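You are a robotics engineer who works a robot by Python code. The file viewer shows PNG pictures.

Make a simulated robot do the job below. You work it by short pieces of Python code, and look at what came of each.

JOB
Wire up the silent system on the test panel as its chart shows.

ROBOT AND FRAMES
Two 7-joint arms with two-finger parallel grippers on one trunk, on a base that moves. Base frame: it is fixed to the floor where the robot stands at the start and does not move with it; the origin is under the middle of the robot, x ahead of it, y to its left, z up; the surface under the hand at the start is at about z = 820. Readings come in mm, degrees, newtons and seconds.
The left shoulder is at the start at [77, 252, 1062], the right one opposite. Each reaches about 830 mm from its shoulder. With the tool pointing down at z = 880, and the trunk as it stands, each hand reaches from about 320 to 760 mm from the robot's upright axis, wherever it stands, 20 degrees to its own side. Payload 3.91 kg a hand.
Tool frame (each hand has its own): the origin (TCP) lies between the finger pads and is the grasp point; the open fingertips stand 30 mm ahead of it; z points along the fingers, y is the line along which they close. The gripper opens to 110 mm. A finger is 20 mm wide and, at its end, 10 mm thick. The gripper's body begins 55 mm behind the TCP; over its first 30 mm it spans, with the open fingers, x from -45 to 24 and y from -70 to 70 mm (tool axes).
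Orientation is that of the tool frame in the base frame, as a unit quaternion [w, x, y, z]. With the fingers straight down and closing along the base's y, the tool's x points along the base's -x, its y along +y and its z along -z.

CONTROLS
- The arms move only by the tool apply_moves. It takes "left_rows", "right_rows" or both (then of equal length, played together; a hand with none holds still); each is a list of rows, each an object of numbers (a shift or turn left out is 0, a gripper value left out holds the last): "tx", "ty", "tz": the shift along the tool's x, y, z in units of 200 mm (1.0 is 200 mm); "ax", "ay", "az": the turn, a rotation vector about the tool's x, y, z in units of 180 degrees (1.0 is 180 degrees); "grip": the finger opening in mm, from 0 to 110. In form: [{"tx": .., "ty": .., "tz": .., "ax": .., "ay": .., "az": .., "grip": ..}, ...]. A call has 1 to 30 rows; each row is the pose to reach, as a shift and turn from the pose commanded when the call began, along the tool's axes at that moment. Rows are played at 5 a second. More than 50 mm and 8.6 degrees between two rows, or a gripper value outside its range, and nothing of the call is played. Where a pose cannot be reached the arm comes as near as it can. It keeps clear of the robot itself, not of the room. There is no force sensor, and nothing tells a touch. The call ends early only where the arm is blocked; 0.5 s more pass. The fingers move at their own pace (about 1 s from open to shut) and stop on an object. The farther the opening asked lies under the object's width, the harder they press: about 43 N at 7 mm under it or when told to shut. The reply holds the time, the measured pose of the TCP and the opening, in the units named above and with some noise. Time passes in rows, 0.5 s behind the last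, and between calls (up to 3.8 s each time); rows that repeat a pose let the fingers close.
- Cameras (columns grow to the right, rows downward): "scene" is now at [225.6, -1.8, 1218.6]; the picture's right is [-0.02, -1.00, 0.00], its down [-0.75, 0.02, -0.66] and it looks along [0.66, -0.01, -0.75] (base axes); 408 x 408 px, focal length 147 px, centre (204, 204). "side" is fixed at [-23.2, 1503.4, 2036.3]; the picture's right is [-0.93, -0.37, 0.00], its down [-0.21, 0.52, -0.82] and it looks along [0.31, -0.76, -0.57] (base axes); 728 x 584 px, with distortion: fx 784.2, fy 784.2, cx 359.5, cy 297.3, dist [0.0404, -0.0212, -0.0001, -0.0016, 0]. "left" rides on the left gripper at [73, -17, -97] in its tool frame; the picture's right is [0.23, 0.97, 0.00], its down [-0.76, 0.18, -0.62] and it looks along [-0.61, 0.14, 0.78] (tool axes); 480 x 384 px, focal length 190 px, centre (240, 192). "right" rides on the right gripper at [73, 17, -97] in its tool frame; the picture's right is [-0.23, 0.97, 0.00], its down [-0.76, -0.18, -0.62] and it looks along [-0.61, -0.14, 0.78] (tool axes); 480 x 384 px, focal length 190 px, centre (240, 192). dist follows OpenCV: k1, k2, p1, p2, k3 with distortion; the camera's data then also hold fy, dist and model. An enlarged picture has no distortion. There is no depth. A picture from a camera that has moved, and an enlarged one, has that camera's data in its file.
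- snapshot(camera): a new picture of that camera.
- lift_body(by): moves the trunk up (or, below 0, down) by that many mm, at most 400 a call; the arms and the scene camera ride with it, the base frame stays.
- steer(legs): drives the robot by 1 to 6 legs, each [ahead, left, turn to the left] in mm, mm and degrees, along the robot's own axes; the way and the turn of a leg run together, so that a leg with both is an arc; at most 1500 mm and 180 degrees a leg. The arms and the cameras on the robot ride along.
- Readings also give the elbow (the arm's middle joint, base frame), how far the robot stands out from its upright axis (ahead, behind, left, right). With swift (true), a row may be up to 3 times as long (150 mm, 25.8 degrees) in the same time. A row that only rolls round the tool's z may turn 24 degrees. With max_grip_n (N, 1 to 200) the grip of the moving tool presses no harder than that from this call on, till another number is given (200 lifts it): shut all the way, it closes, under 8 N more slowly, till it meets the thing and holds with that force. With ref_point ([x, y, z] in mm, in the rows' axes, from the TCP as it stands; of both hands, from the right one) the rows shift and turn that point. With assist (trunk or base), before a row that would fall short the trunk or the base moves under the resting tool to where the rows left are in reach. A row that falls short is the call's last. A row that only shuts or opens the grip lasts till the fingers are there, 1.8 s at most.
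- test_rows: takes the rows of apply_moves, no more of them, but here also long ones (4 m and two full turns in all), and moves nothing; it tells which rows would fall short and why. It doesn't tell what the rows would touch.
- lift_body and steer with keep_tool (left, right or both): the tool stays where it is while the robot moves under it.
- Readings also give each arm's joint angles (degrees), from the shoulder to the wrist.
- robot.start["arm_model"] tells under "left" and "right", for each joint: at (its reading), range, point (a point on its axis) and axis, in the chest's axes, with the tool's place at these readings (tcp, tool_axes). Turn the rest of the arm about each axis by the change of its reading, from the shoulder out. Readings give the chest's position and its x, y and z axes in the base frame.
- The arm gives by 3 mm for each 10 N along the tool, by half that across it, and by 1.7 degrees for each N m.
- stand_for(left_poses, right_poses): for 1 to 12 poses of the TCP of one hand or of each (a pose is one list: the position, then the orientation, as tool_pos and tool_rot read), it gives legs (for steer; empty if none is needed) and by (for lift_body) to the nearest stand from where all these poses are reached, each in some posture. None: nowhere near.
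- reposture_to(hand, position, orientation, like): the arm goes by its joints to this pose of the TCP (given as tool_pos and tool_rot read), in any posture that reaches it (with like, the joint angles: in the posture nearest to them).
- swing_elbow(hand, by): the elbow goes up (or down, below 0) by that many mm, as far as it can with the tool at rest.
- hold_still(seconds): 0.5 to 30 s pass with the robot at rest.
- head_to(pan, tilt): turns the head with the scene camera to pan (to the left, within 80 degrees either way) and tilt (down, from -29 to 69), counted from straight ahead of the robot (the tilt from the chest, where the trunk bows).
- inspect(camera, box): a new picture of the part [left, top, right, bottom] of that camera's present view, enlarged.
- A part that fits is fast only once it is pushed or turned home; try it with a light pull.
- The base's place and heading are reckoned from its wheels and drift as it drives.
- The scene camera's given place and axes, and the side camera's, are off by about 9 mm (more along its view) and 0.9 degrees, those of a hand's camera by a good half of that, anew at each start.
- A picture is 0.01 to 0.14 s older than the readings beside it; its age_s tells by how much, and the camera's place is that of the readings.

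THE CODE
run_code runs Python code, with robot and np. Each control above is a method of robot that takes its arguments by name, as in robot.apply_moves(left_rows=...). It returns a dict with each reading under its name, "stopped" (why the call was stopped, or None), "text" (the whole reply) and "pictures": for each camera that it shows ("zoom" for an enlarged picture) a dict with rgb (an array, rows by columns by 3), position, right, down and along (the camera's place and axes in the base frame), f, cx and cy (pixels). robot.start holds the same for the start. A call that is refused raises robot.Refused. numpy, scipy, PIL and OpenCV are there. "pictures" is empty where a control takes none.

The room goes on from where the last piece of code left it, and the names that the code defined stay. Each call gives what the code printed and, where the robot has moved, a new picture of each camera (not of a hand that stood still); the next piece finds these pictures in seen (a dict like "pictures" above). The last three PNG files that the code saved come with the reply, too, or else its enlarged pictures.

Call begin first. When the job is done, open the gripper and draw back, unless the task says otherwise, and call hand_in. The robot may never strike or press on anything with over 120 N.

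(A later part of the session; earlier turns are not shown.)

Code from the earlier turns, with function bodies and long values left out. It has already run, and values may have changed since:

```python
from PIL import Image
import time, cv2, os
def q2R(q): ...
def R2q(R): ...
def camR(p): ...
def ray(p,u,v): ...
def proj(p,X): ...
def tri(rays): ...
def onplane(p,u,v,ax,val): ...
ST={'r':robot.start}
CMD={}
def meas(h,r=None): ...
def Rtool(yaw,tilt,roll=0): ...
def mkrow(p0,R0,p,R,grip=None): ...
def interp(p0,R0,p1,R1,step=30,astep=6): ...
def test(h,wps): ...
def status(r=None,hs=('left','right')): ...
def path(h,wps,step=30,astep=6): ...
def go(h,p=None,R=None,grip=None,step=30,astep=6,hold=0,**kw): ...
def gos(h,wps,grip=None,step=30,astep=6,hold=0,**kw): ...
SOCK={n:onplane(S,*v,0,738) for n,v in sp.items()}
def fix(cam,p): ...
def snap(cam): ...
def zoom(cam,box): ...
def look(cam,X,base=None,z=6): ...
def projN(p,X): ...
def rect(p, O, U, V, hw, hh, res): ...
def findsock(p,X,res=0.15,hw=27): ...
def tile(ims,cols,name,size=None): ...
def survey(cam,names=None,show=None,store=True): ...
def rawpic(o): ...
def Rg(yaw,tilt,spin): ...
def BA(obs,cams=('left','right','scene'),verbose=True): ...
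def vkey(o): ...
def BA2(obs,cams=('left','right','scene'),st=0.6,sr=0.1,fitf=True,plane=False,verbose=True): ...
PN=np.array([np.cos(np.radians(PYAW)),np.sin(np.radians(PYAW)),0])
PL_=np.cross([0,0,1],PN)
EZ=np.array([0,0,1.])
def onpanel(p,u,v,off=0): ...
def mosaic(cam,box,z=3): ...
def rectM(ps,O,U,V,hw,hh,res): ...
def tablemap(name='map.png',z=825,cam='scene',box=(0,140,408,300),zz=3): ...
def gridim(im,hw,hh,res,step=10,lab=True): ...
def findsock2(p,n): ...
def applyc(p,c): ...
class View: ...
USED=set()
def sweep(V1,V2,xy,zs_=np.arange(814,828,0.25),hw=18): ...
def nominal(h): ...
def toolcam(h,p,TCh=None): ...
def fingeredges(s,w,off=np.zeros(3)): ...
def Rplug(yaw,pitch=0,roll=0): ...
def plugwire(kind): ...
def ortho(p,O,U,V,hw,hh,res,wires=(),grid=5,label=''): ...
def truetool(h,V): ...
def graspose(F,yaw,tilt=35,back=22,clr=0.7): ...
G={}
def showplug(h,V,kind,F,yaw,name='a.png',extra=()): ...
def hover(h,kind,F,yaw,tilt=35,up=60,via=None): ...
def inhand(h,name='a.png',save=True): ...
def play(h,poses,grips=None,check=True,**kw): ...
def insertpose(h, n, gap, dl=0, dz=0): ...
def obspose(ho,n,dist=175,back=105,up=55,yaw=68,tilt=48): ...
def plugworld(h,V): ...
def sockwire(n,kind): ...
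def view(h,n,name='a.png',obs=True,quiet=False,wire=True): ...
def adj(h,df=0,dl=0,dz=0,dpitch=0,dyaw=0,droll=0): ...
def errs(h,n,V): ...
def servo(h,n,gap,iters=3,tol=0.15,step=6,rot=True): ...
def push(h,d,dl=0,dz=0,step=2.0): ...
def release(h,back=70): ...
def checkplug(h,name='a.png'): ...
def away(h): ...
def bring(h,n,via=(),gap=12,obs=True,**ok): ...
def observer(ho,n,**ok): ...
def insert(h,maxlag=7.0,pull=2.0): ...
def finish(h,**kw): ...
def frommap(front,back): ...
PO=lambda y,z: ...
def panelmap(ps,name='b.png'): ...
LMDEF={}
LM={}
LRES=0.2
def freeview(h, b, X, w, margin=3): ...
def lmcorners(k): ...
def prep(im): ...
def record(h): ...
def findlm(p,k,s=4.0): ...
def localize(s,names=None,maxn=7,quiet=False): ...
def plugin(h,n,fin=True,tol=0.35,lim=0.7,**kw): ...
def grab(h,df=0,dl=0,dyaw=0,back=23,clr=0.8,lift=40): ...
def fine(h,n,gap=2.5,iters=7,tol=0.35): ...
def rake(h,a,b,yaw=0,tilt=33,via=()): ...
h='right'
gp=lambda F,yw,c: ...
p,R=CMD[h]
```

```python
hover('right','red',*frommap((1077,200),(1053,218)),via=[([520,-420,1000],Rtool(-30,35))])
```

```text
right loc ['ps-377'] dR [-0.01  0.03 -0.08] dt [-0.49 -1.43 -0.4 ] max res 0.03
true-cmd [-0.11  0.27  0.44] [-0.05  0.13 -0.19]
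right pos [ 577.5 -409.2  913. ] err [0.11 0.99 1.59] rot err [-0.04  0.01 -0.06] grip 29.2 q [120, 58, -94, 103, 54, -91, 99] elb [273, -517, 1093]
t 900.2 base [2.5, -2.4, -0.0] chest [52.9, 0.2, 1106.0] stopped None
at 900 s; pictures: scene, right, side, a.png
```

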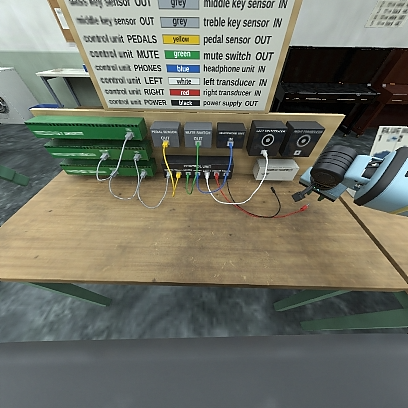

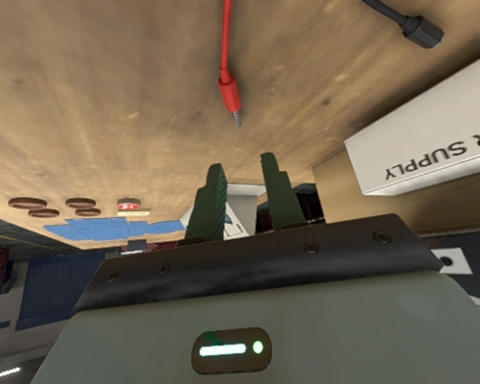

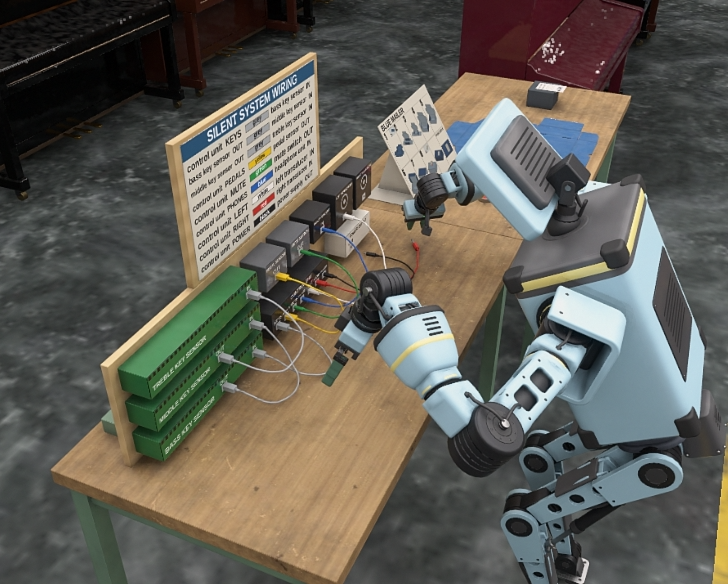

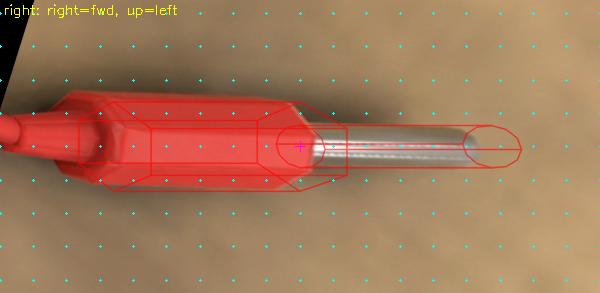

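```python
h='right';grab(h,-4.7,0.3,-1.8,clr=0.7,back=23,lift=5);adj(h,-0.8,0.2,0.4)
gos(h,[gp((500,-400),-62,6),gp((440,-330),-68,6),gp((420,-280),-70,10),gp((440,-300),-65,110)],step=14,astep=4,hold=1)
r=robot.inspect(camera='scene',box=[190,140,330,280])
```

```text
right no landmarks seen
off [0.42 0.35 0.63]
right no landmarks seen
apex height -0.8968759217439128 err [ 0.34 -0.22 -1.58]
grip 11.8
grip 11.8
at 911 s; pictures: scene, right, side, 4585_zoom.png
```

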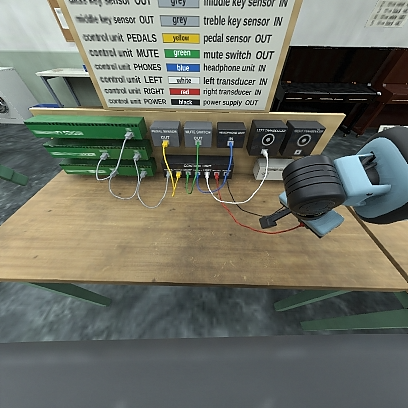

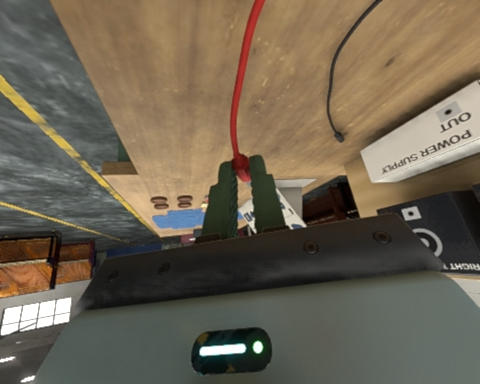

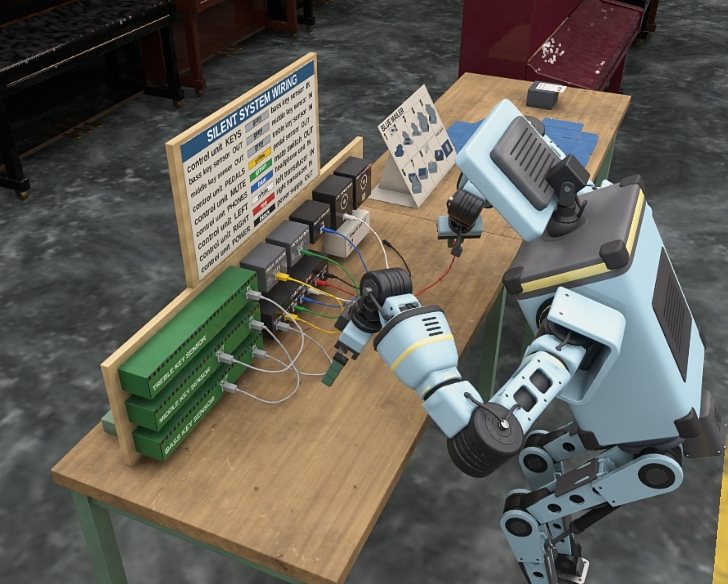

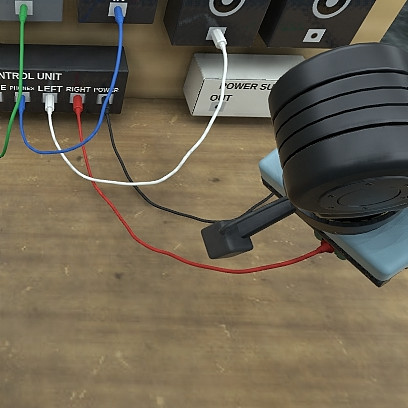

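```python
print(onplane(fix('right',seen['right']),340,137,2,825))
bring('right','rtr',via=[([520,-350,1005],Rtool(-30,35))],obs=False)
for d in (190,220,260,300):
    po,Ro=obspose('left','rtr',dist=d,back=120,up=108,yaw=68,tilt=45)
    t=test('left',[(po+[-60,100,80],Rtool(-40,40)),(po,Ro)])['text'];print(d,t[:100])
    if t=='every row is in reach': break
observer('left','rtr',dist=d,back=120,up=108,yaw=68,tilt=45)
view('right','rtr');status()
```

```text
[ 664.94 -395.94  825.  ]
  servo 3 tip [-17.74   1.     0.21] ang [ 0.25  0.04 -0.29]
  servo 3 tip [-12.18   0.16  -0.19] ang [-0.4   0.08  0.18]
190 every row is in reach
right loc ['ps-337', 'ps-297', 'psu'] dR [-0.04  0.02  0.01] dt [-0.65 -0.09  0.17] max res 0.12
model: tip depth -12.06 left 0.41 up 0.02 | yaw -0.39 pitch(up) 0.09 roll 0.17 | body gap 40.76
left loc ['head-24', 'ring_ltr', 'ltr-25', 'rtr25', 'ps-297', 'ring_rtr', 'rtr'] dR [-0.12  0.11  0.  ] dt [-0.63  0.27 -1.17] max res 0.1
left pos [ 617.1 -182.3 1088.9] err [-0.38 -0.53  1.05] rot err [0.11 0.02 0.15] grip 109.8 q [125, -7, -70, 54, 88, -64, -8] elb [400, 187, 1134]
right pos [ 657.4 -374.  1005.8] err [-0.14  0.61  1.3 ] rot err [-0.08 -0.09 -0.01] grip 11.8 q [142, 55, -110, 90, 80, -60, 41] elb [273, -510, 1166]
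t 925.3 base [2.5, -2.3, -0.0] chest [54.9, -0.1, 1103.2] stopped None
at 925 s; pictures: scene, right, left, side, a.png
```

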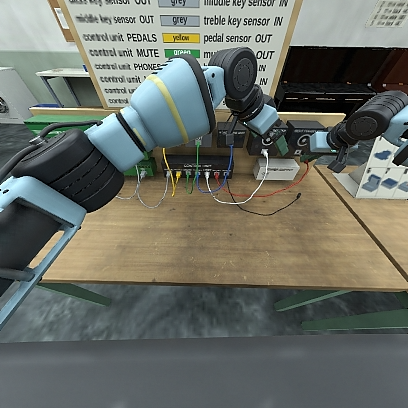

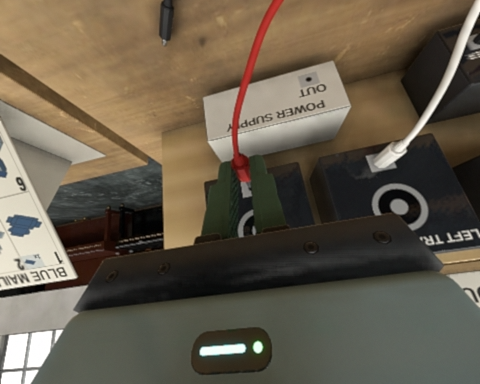

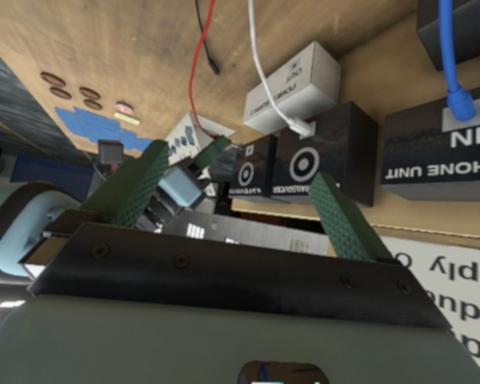

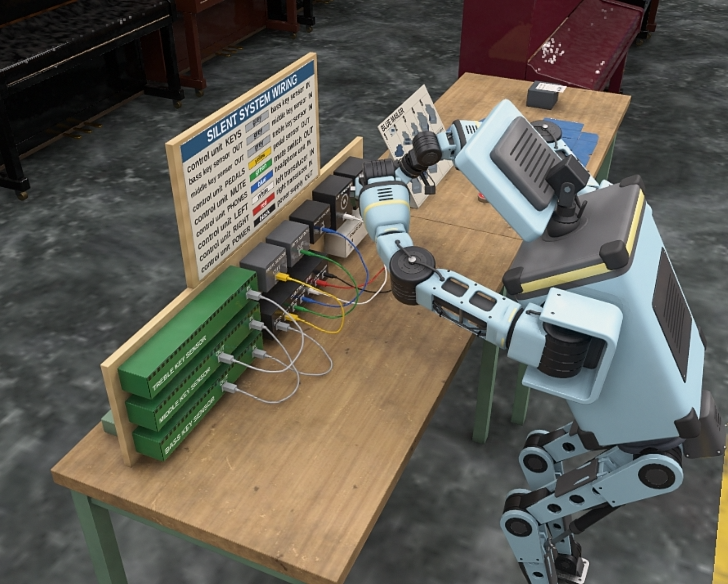

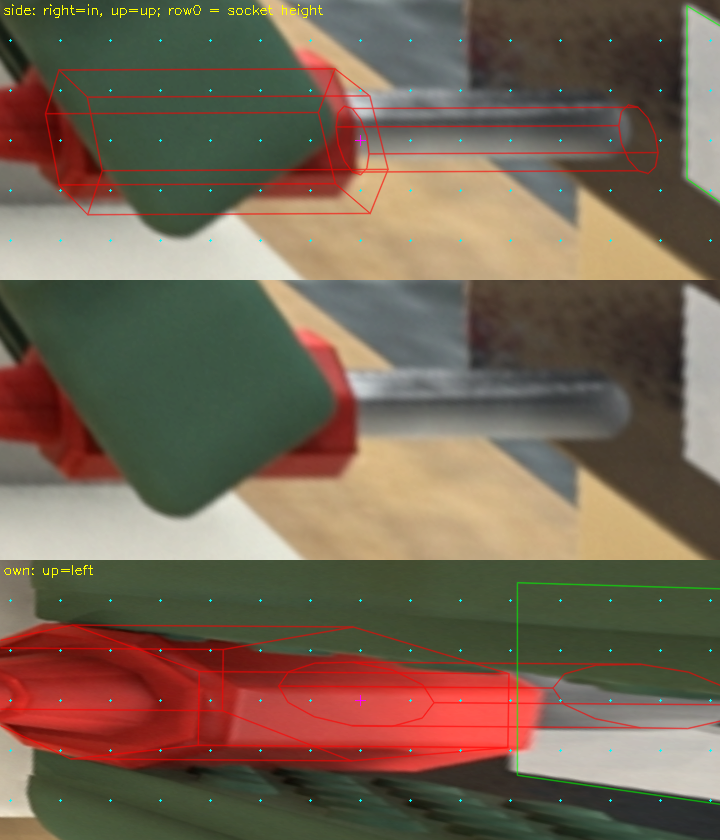

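```python
adj('right',-2.6,0,1.5);plugin('right','rtr')
```

```text
fine 3 tip [-14.66   0.42   1.51] ang [-0.39  0.09  0.17]
  fine 3 tip [-3.18 -0.61  0.68] ang [-0.39  0.08  0.26]
  fine 3 tip [-2.67  0.33  0.89] ang [-0.34  0.05  0.24]
  fine 3 tip [-2.67 -0.22 -0.35] ang [-0.34 -0.04  0.29]
  push +4.7: 3 tip [ 1.5  -0.2   0.16] ang [-0.31  0.12  0.34] body gap 27.20 grip 12.0
  push +4.0: 3 tip [5.35 0.04 0.39] ang [-0.36  0.05  0.25] body gap 23.35 grip 12.0
  push +4.0: 3 tip [9.16 0.12 0.62] ang [-0.27  0.08  0.27] body gap 19.54 grip 12.0
  push +4.0: 3 tip [12.17  0.01  0.76] ang [-0.18  0.17  0.28] body gap 16.53 grip 12.0
  push +4.0: 3 tip [15.56  0.01  0.72] ang [-0.25  0.07  0.35] body gap 13.14 grip 12.0
  push +4.0: 3 tip [18.15  0.12  0.5 ] ang [-0.4  -0.4   0.21] body gap 10.55 grip 12.0
  push +3.2: 3 tip [21.23  0.11  0.52] ang [-0.28 -0.28  0.21] body gap 7.47 grip 12.0
  push +3.1: 3 tip [24.2   0.03  0.59] ang [-0.28 -0.25  0.3 ] body gap 4.50 grip 12.0
  push +3.0: 3 tip [27.1   0.02  0.35] ang [-0.2  -0.31  0.35] body gap 1.60 grip 12.0
  push +2.0: 3 tip [28.07 -0.01  0.38] ang [-0.21 -0.33  0.33] body gap 0.63 grip 12.0
  push +1.9: 3 tip [27.98 -0.05  0.43] ang [-0.21 -0.47  0.31] body gap 0.72 grip 12.0
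lag 7.1 body gap 0.72
  push -9.1: 3 tip [28.23 -0.03  0.36] ang [-0.26  0.43  0.28] body gap 0.47 grip 12.0
moved under pull 0.25
  push +2.7: 3 tip [27.89 -0.03  0.66] ang [-0.28  0.19  0.24] body gap 0.81 grip 12.0
holds True
at 949 s; pictures: scene, right, left, side, a.png, map.png
```

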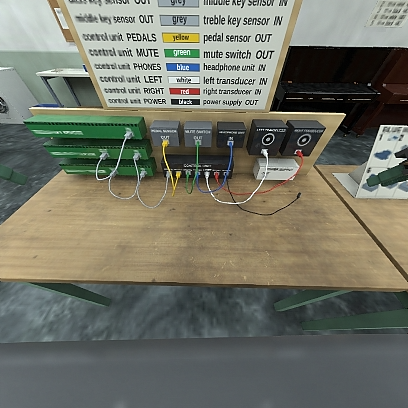

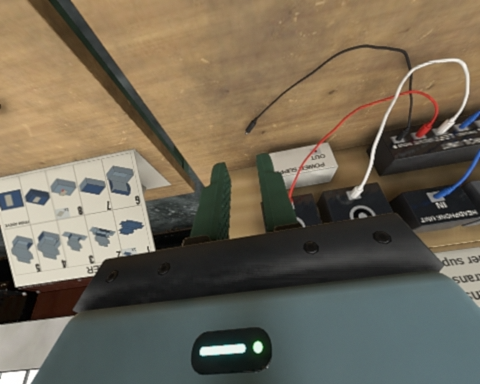

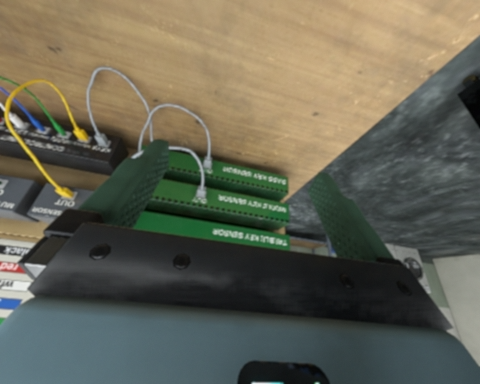

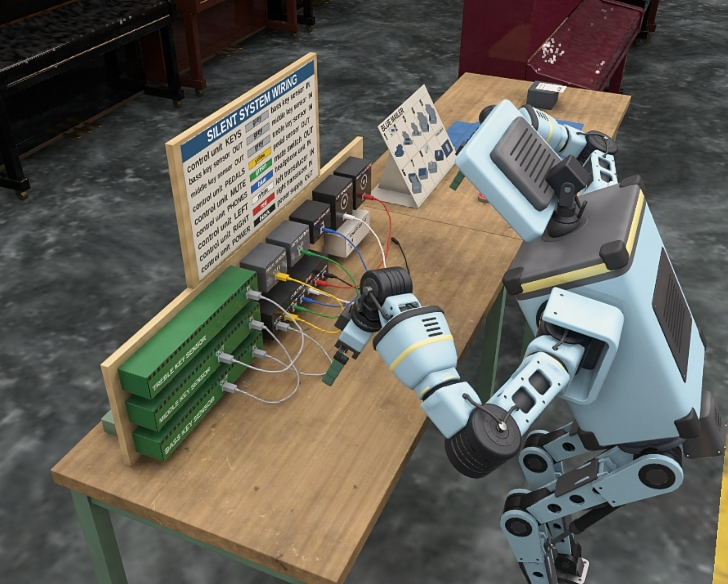

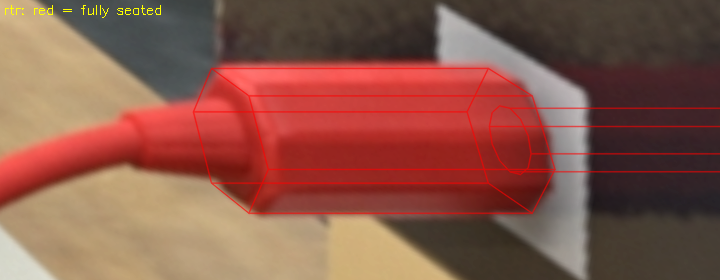

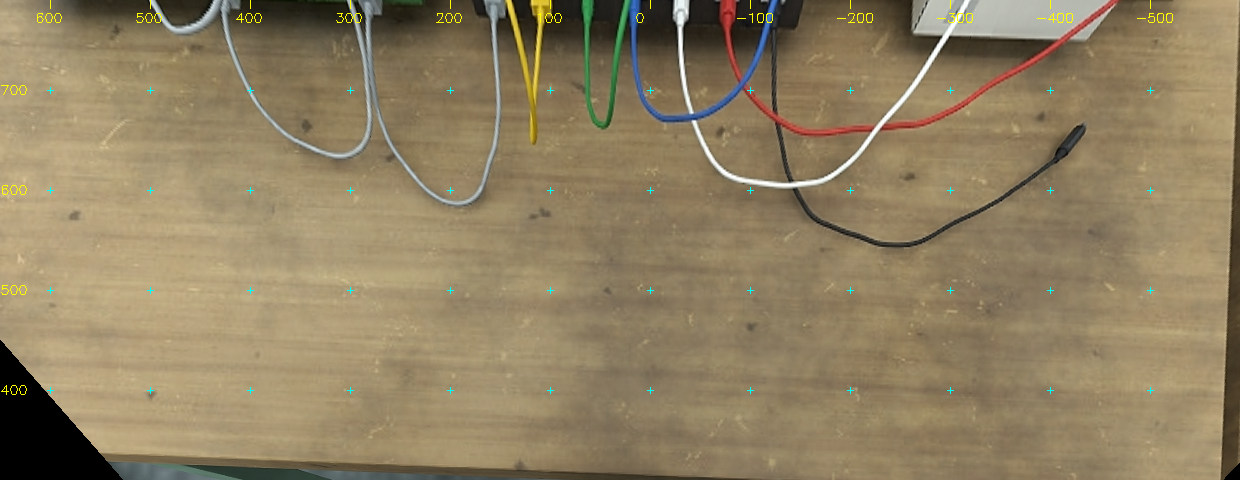

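```python
VS=View('scene',quiet=True);VR=View('right',quiet=True)
a=applyc(zoom('scene',[195,130,315,250]),VS.c);b=applyc(zoom('right',[280,40,480,200]),VR.c)
from scipy.spatial import cKDTree
def mask(p,col):
    x=p['rgb'].astype(int)
    if col=='red': return (x[...,0]>110)&(x[...,0]>2.0*x[...,1])&(x[...,0]>1.8*x[...,2])
    return (x.min(2)>185)&(np.ptp(x,axis=2)<40)
def curve(col,yr):
    ma,mb=mask(a,col),mask(b,col);X,Y,Z=np.meshgrid(np.arange(520,715,2.),np.arange(*yr,2.),np.arange(822,1000,2.),indexing='ij');P=np.stack([X,Y,Z],-1).reshape(-1,3)
    ok=np.ones(len(P),bool)
    for p,m in((a,ma),(b,mb)):
        uv,_=projN(p,P);u,v=uv.astype(int).T;ins=(u>=0)&(v>=0)&(u<m.shape[1])&(v<m.shape[0]);ok&=ins;ok[ins]&=m[v[ins],u[ins]]
    P=P[ok]
    for y in range(yr[0],yr[1],20):
        q=P[(P[:,1]>=y)&(P[:,1]<y+20)]
        if len(q): print(col,y+10,len(q),np.median(q,0),np.ptp(q,axis=0))
    return P
PRd=curve('red',(-390,-60));PWh=curve('white',(-260,-100))
tile([a['rgb'],b['rgb']],2,'a.png')
```

```text
red -380 64 [ 683. -372.  978.] [34.  2. 14.]
red -360 105 [ 660. -364.  966.] [64. 18. 30.]
red -340 59 [ 636. -344.  944.] [16. 18. 18.]
red -320 79 [ 626. -320.  926.] [16. 18. 20.]
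red -300 101 [ 622. -302.  914.] [12. 18. 18.]
red -280 70 [ 618. -282.  902.] [12. 18. 18.]
red -260 83 [ 612. -260.  890.] [12. 18. 18.]
red -240 179 [ 608. -238.  882.] [ 96.  18. 134.]
red -220 307 [ 610. -220.  878.] [112.  18. 142.]
red -200 361 [ 620. -200.  866.] [106.  18. 114.]
red -180 406 [ 620. -180.  866.] [90. 18. 92.]
red -160 432 [ 620. -160.  860.] [76. 18. 76.]
red -140 270 [ 632. -146.  850.] [54. 18. 48.]
red -120 83 [ 634. -122.  858.] [18. 18. 12.]
red -100 74 [ 647. -102.  860.] [20. 18. 10.]
red -80 163 [690. -74. 870.] [58. 18. 20.]
red -60 72 [710. -70. 870.] [24.  6. 12.]
white -250 385 [ 650. -246.  980.] [116.  18.  38.]
white -230 353 [ 650. -232.  952.] [108.  18.  60.]
white -210 98 [ 610. -214.  919.] [118.  18. 100.]
white -190 127 [ 586. -192.  972.] [ 54.  18. 126.]
white -170 92 [ 580. -170.  870.] [ 48.  18. 140.]
white -150 285 [ 572. -150.  864.] [54. 18. 82.]
white -130 305 [ 588. -130.  842.] [146.  18.  86.]
white -110 193 [ 594. -112.  840.] [124.  18. 116.]
at 949 s; pictures: a.png
```

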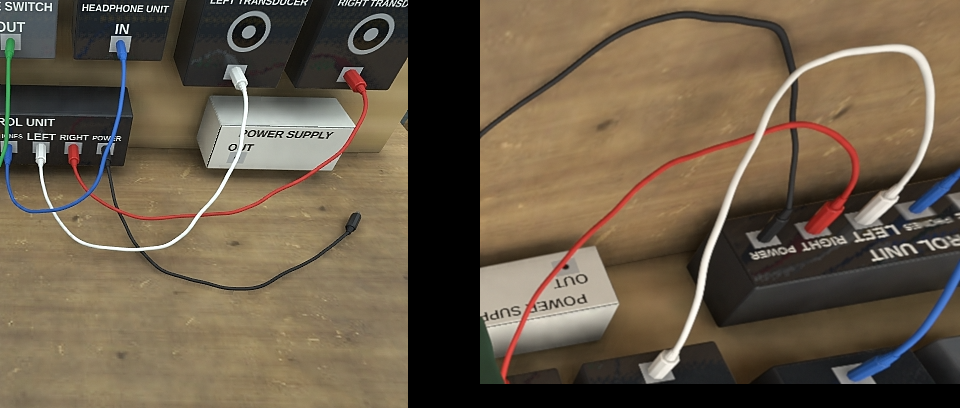

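```python
rake('right',(618,-368),(515,-368),yaw=-15,via=[([500,-400,980],Rtool(-15,33))])
away('right');tablemap()
```

```text
1 [0.39 1.24 0.09]
at 962 s; pictures: scene, right, side, map.png
```

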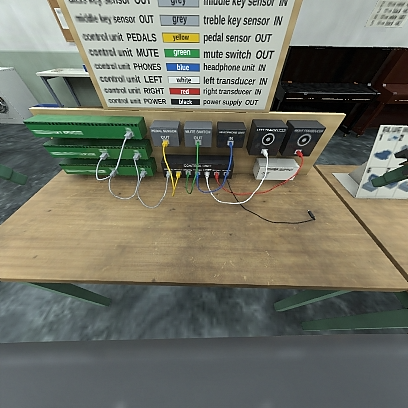

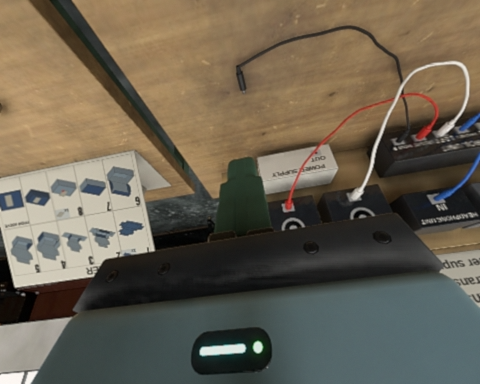

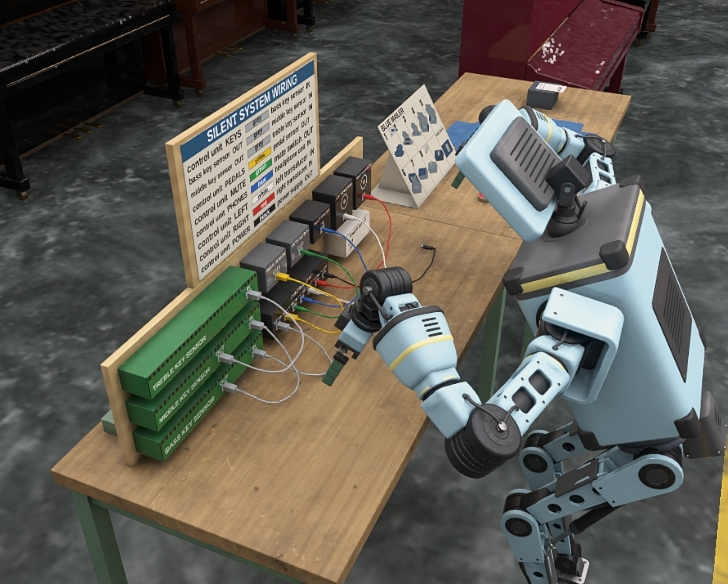

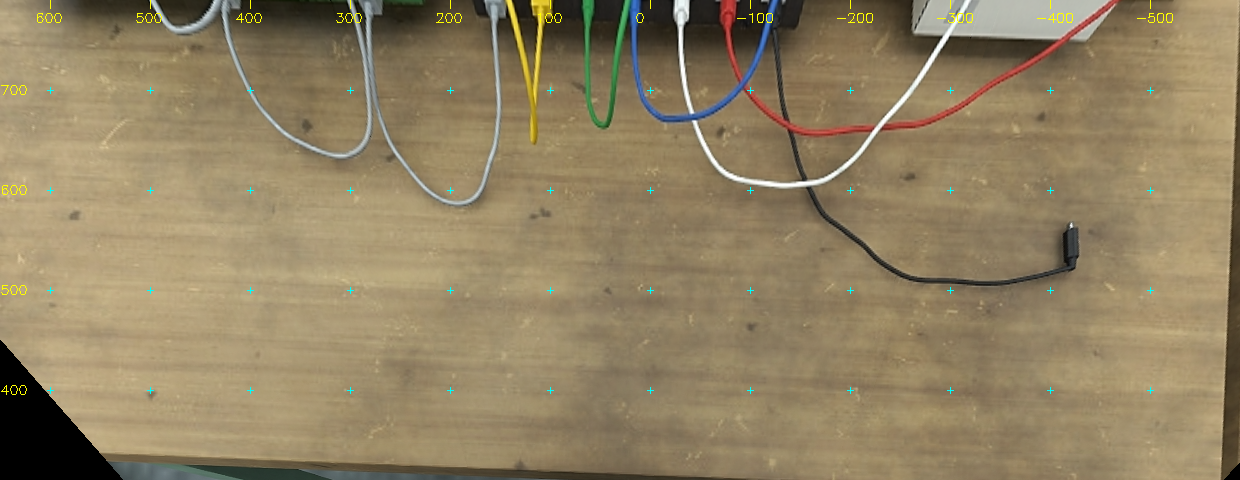

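```python
hover('right','black',(560,-420),0)
```

```text
right loc ['ps-297', 'psu'] dR [-0.07 -0.01  0.01] dt [-0.24  0.1   0.03] max res 0.15
true-cmd [-0.74  0.79  0.8 ] [-0.37  0.15 -0.13]
right pos [ 538.7 -420.7  912.4] err [-0.28 -0.7   0.99] rot err [-0.22  0.09 -0.07] grip 27.1 q [117, 79, -91, 115, 65, -59, 43] elb [159, -574, 1088]
t 963.5 base [2.5, -2.4, -0.0] chest [55.1, -1.2, 1103.0] stopped None
at 964 s; pictures: scene, right, side, a.png
```

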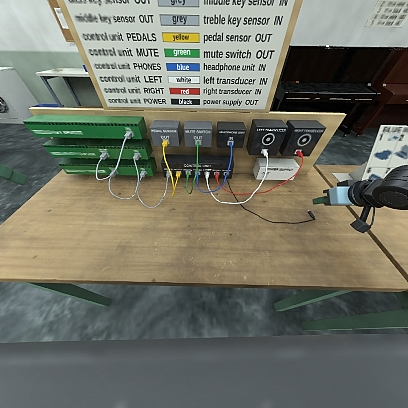

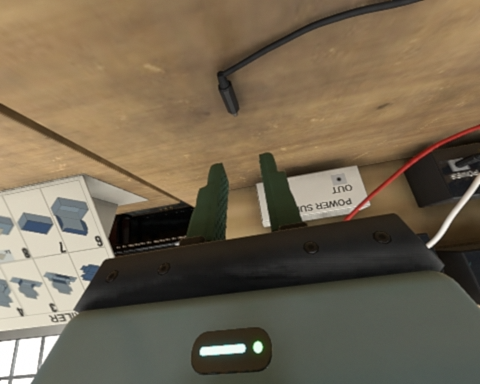

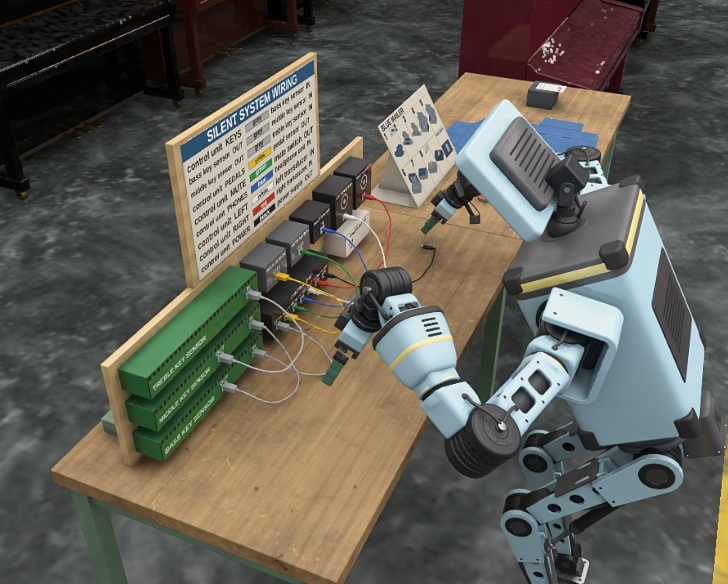

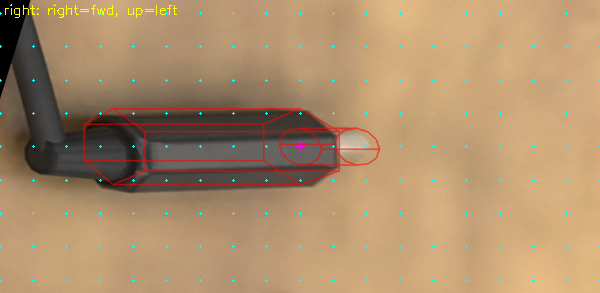

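```python
h='right';grab(h,0,-0.1,1.8,clr=0.6,back=23,lift=60);adj(h,-0.8,0.15,0.2,droll=-6)
gos(h,[insertpose(h,'psu',175,dl=-20,dz=80),insertpose(h,'psu',100,dl=-5,dz=82),insertpose(h,'psu',62,dl=-3,dz=72),insertpose(h,'psu',38,dl=-2,dz=38)],step=12,astep=4,hold=1)
observer('left','psu',dist=165,back=118,up=222,yaw=72,tilt=33)
z=zoom('left',[140,20,340,180]);Image.fromarray(z['rgb'][::-1,::-1]).save('a.png');status()
```

```text
right no landmarks seen
off [-0.97  0.69  0.74]
right no landmarks seen
apex height -0.20619541221776672 err [ 0.38  0.28 -0.8 ]
grip 9.6
grip 9.6
left pos [ 621.4 -116.9 1082.6] err [-0.67  0.46  0.56] rot err [-0.21  0.13  0.02] grip 109.8 q [127, -4, -68, 51, 91, -79, -16] elb [399, 197, 1139]
right pos [ 654.7 -289.2  925.4] err [-0.75 -0.51  1.75] rot err [-0.06 -0.21 -0.15] grip 9.6 q [118, 51, -88, 96, 64, -63, 54] elb [303, -494, 1080]
t 980.2 base [2.5, -2.4, -0.0] chest [54.3, 0.6, 1098.9] stopped None
at 980 s; pictures: scene, right, left, side, a.png
```

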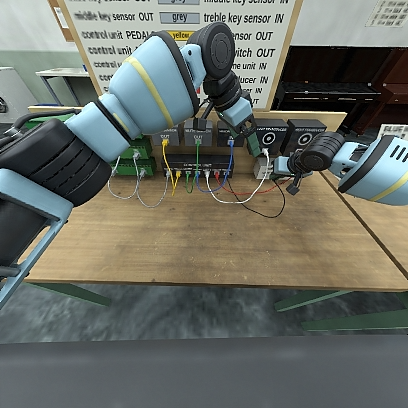

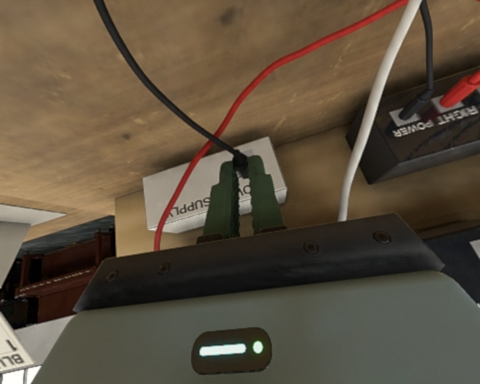

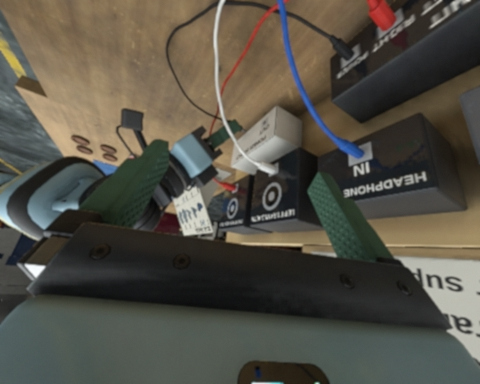

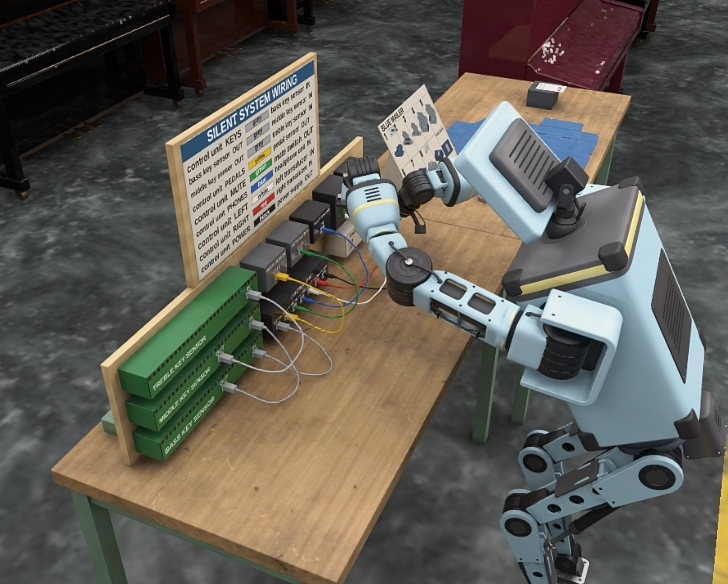

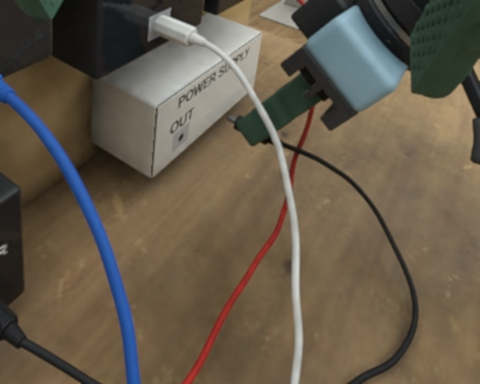

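```python
gos(h,[insertpose(h,'psu',24,dz=15),insertpose(h,'psu',17)],step=6,hold=1)
servo(h,'psu',12,iters=1);view(h,'psu')
z=zoom('left',[140,20,340,180]);Image.fromarray(z['rgb'][::-1,::-1]).save('b.png')
```

```text
servo 0 tip [-17.34  -0.02   0.25] ang [-0.18  0.07 -0.01]
  servo 0 tip [-12.51  -0.21   0.34] ang [0.34 0.14 0.01]
right no landmarks seen
model: tip depth -12.51 left -0.21 up 0.34 | yaw 0.34 pitch(up) 0.14 roll 0.01 | body gap 21.01
left loc ['head24', 'ltr25', 't_RIGHT', 'ring_ltr', 't_POWER', 'ltr-25', 'rtr25'] dR [ 0.02  0.   -0.  ] dt [-1.57 -0.33  0.38] max res 0.05
at 983 s; pictures: scene, right, side, a.png, b.png
```

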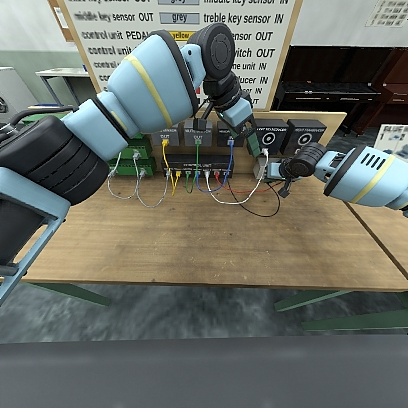

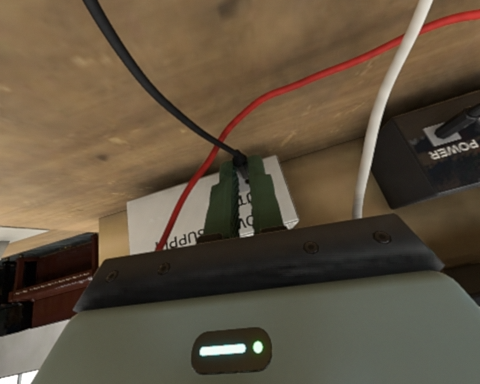

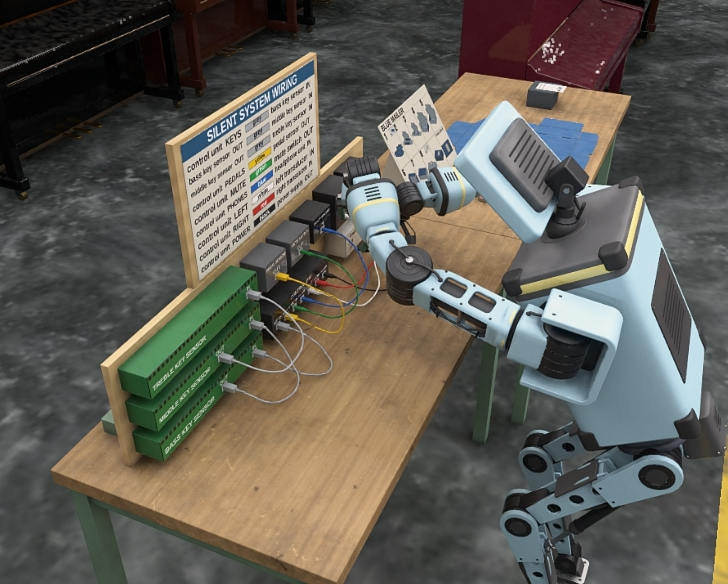

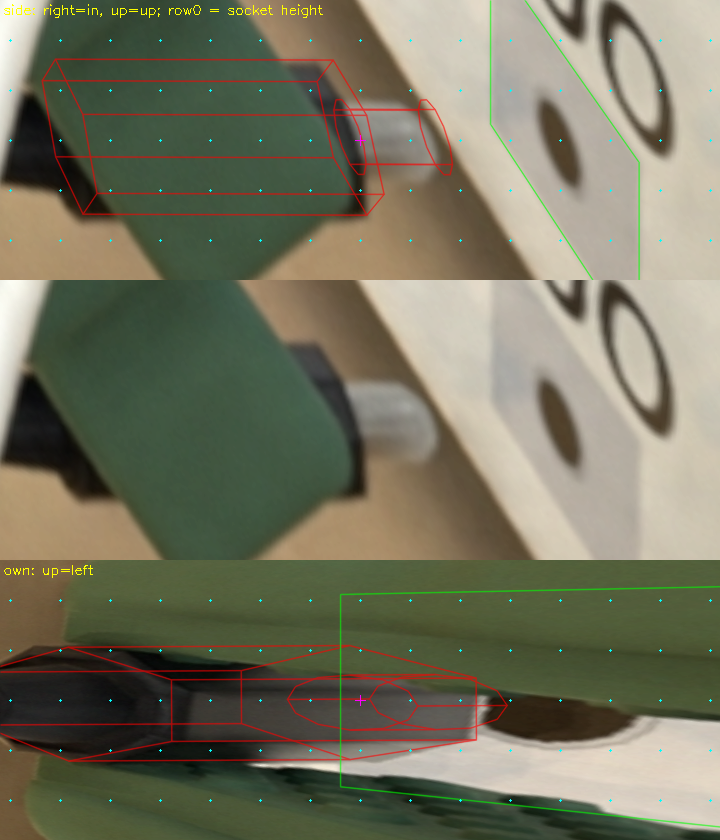

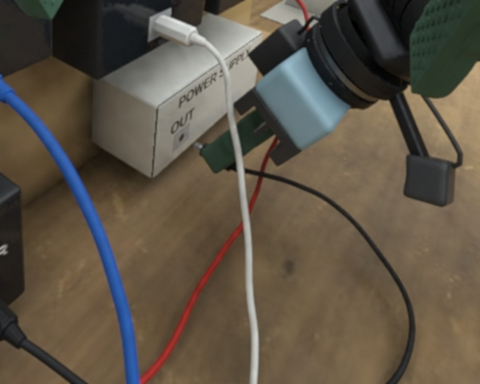

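```python
b=snap('right');w=ST['r']['right_grip_width'];ims=[]
for k in ('t_POWER','t_RIGHT','ps-377','ps-337'):
    X=PO(*LMDEF[k][:2]);z=look('right',X,b,z=5);y_,z_,hw,hh=LMDEF[k]
    if z is None: print(k,'outside');continue
    I=rect(z,X,-PL_,-EZ,hw+4,hh+4,LRES);M=cv2.matchTemplate(prep(I),prep(LM[k][1]),cv2.TM_CCOEFF_NORMED)
    print(k,[freeview('right',b,q,w,0.5) for q in lmcorners(k)],cv2.minMaxLoc(M)[1:4:2]);ims.append(I)
tile(ims,4,'a.png')
ps=mosaic('right',(110,140,320,260),5);Image.fromarray(gridim(rectM(ps,PO(-335,880),-PL_,-EZ,100,45,0.25),100,45,0.25)).save('b.png')
```

```text
t_POWER [np.True_, np.True_, np.True_, np.True_, np.True_, False] (0.9923250675201416, (27, 21))
t_RIGHT outside
ps-377 [np.True_, False, np.True_, False, np.True_, False] (0.4615715444087982, (25, 22))
ps-337 [np.True_, False, False, False, False, False] (0.2606422007083893, (26, 22))
at 983 s; pictures: a.png, b.png
```

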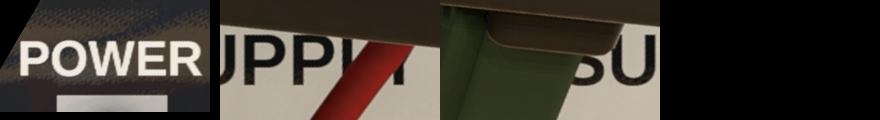

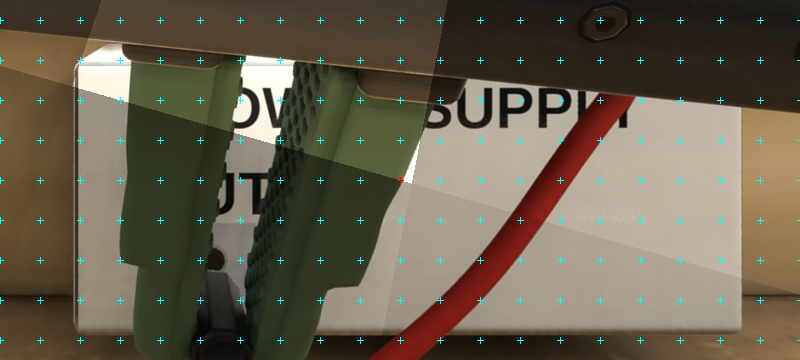

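```python
def sublm(name,src,y,z,hw,hh):
    y0,z0,hw0,hh0=LMDEF[src];im=LM[src][1]
    u0=int(round(((y0-y)-hw+hw0)/LRES));v0=int(round(((z0-z)-hh+hh0)/LRES));nu,nv=int(round(2*hw/LRES)),int(round(2*hh/LRES))
    assert u0>=0 and v0>=0 and u0+nu<=im.shape[1] and v0+nv<=im.shape[0]
    du=(u0+nu/2)*LRES-hw0;dv=(v0+nv/2)*LRES-hh0
    LMDEF[name]=(y0-du*PL_[1],z0-dv,hw,hh);LM[name]=(0,im[v0:v0+nv,u0:u0+nu].copy())
sublm('upp','ps-377',-366.5,896,7,4)
sublm('pw','t_POWER',SOCK['POWER'][1]-3,SOCK['POWER'][2]+16.5,13,5.6)
_free=freeview
def freeview(h,b,X,w,margin=3):
    if h=='right' and G['right'].get('n')=='psu' and any(np.linalg.norm(X-q)<0.01 for k in('upp','pw') for q in lmcorners(k)): return True
    return _free(h,b,X,w,margin)
view('right','psu')
```

```text
right loc ['upp', 'pw'] dR [-0.01 -0.01  0.06] dt [-0.16  0.89  0.31] max res 0.01
model: tip depth -12.68 left 0.85 up 0.69 | yaw 0.41 pitch(up) 0.15 roll 0.00 | body gap 21.18
left loc ['head24', 'ltr25', 't_RIGHT', 'ring_ltr', 't_POWER', 'ltr-25', 'rtr25'] dR [ 0.02  0.   -0.  ] dt [-1.57 -0.33  0.38] max res 0.05
at 983 s; pictures: a.png
```

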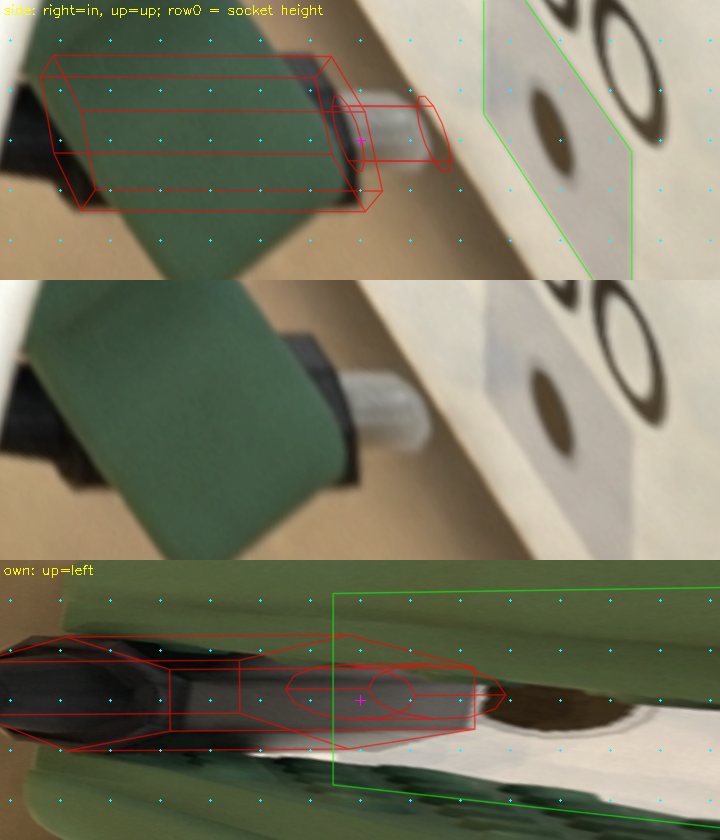

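```python
adj('right',-1.5,0,0.25);plugin('right','psu',fin=False,tol=0.3,lim=0.6)
z=zoom('left',[140,20,340,180]);Image.fromarray(z['rgb'][::-1,::-1]).save('b.png')
```

```text
fine 2 tip [-14.18   0.84   0.94] ang [0.41 0.15 0.  ]
  fine 2 tip [-3.08  0.15 -0.05] ang [ 0.4   0.05 -0.09]
  push +5.1: 1 tip [ 2.12 -0.23  0.12] ang [ 0.29 -0.07  0.06] body gap 6.38 grip 9.6
  push +4.0: 1 tip [ 4.97 -0.58 -0.06] ang [ 0.38 -0.36  0.  ] body gap 3.53 grip 9.6
  push +4.0: 1 tip [6.85 0.21 0.18] ang [ 0.37 -0.47 -0.04] body gap 1.65 grip 9.6
  push +2.0: 1 tip [8.01 0.52 0.25] ang [ 0.26 -0.37 -0.04] body gap 0.49 grip 9.6
  push +2.0: 1 tip [8.46 0.49 0.28] ang [ 0.39 -0.49  0.01] body gap 0.04 grip 9.6
  push +1.5: 1 tip [8.79 0.28 0.14] ang [ 0.36 -0.79 -0.08] body gap -0.29 grip 9.6
lag 6.68 body gap -0.29
  push -8.7: 1 tip [8.86 0.21 0.1 ] ang [ 0.36  0.2  -0.08] body gap -0.36 grip 9.6
moved under pull 0.06
  push +2.7: 1 tip [ 9.72 -0.34 -0.02] ang [0.44 0.01 0.02] body gap -1.22 grip 9.6
holds True
model: tip depth 9.72 left -0.34 up -0.02 | yaw 0.44 pitch(up) 0.01 roll 0.02 | body gap -1.22
at 990 s; pictures: scene, right, side, a.png, b.png
```

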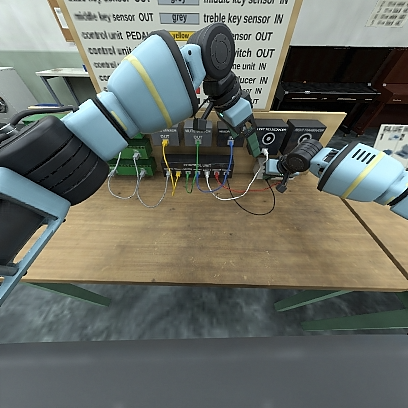

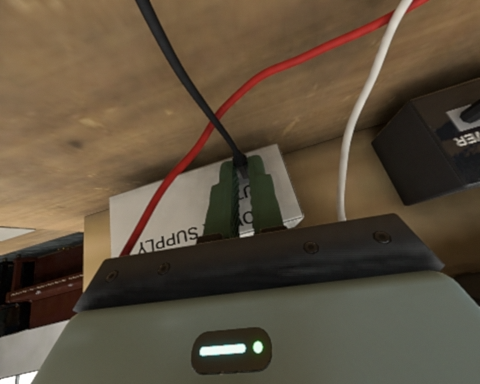

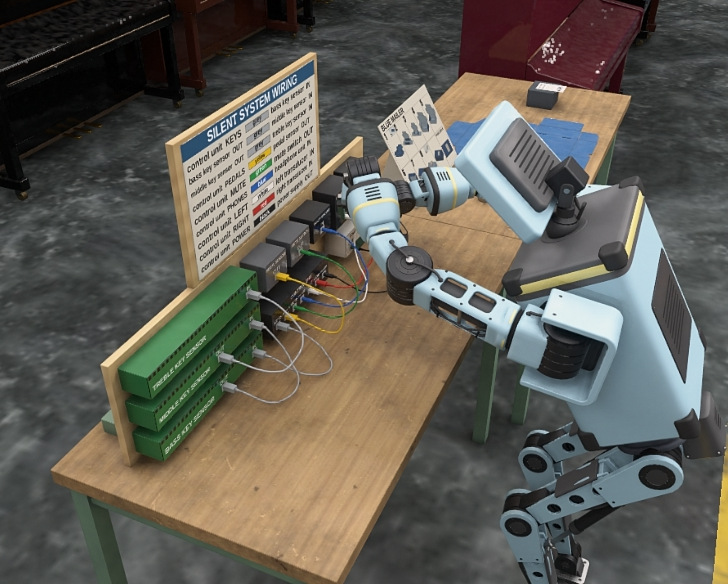

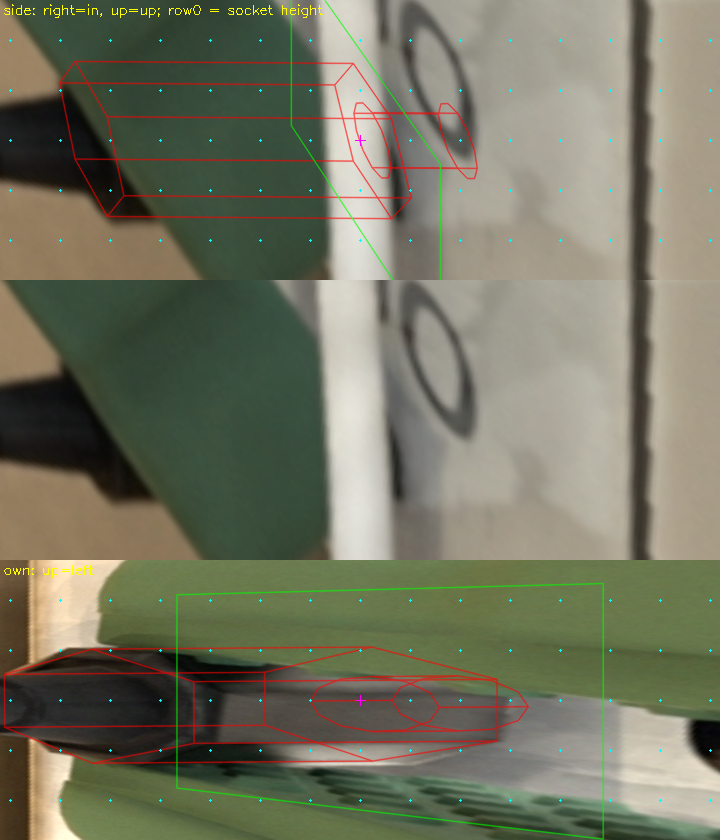

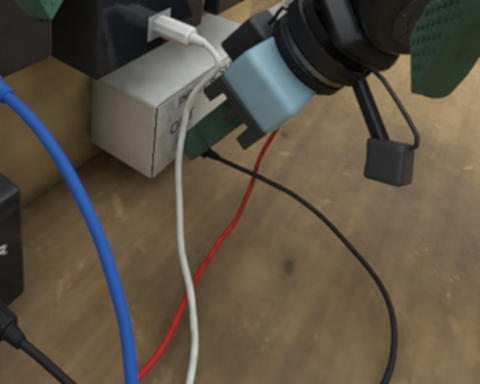

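```python
def rear():
    VO=View('left',quiet=True);O=SOCK['psu']-PN*31;z=VO.look(O,40)
    return rect(z,O,PN,-EZ,12,10,0.1)
def shift(a,b):
    T=a[30:170,30:170].mean(2).astype(np.float32);M=cv2.matchTemplate(b.mean(2).astype(np.float32),T,cv2.TM_CCOEFF_NORMED);_,mx,_,(u,v)=cv2.minMaxLoc(M);return (u-30)*0.1,-(v-30)*0.1,round(mx,2)
i0=rear();ims=[i0]
for d in (3,3,-6,-2.5,2.5):
    go(h,CMD[h][0]+PN*d,step=2,hold=1);i=rear();ims.append(i);print(d,shift(i0,i))
tile(ims,6,'a.png',(180,150))
```

```text
3 (-0.1, 0.2, 1.0)
3 (-0.1, 0.6000000000000001, 1.0)
-6 (0.1, 0.1, 1.0)
-2.5 (-0.1, -0.1, 1.0)
2.5 (-0.2, 0.0, 1.0)
at 994 s; pictures: scene, side, a.png
```

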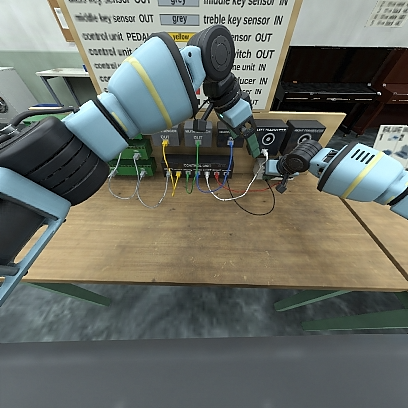

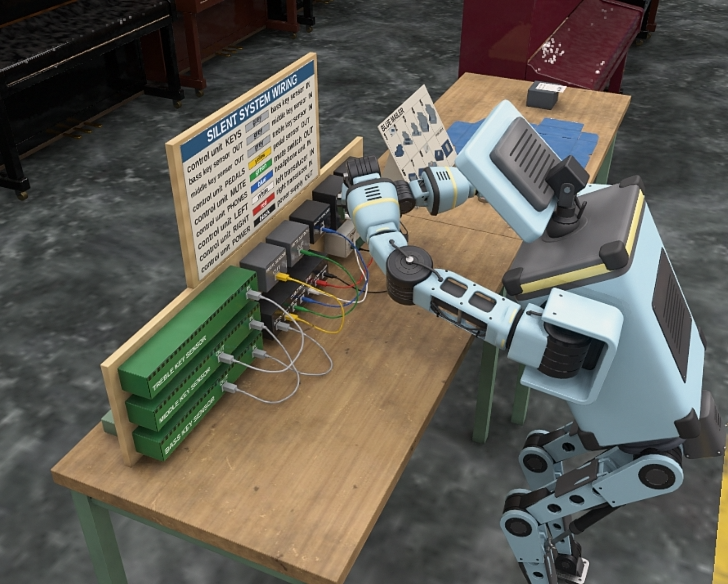

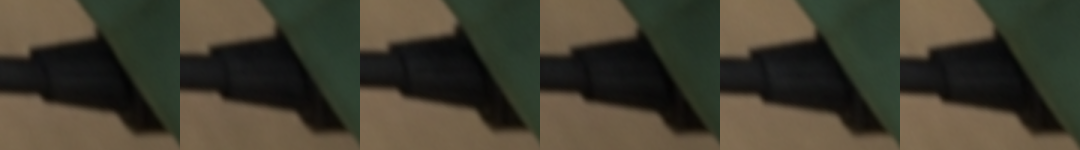

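```python
go(h,grip=21,hold=2);p,R=CMD[h]
gos(h,[(p-PN*10+EZ*16,R),(p-PN*40+EZ*45,R),(p-PN*70+EZ*85,R),(p-PN*130+EZ*115,R)],step=8,hold=1);USED.add('psu')
checkplug(h)
z=zoom('left',[100,0,340,192]);Image.fromarray(z['rgb'][::-1,::-1]).save('b.png')
```

```text
at 1001 s; pictures: scene, right, side, a.png, b.png
```

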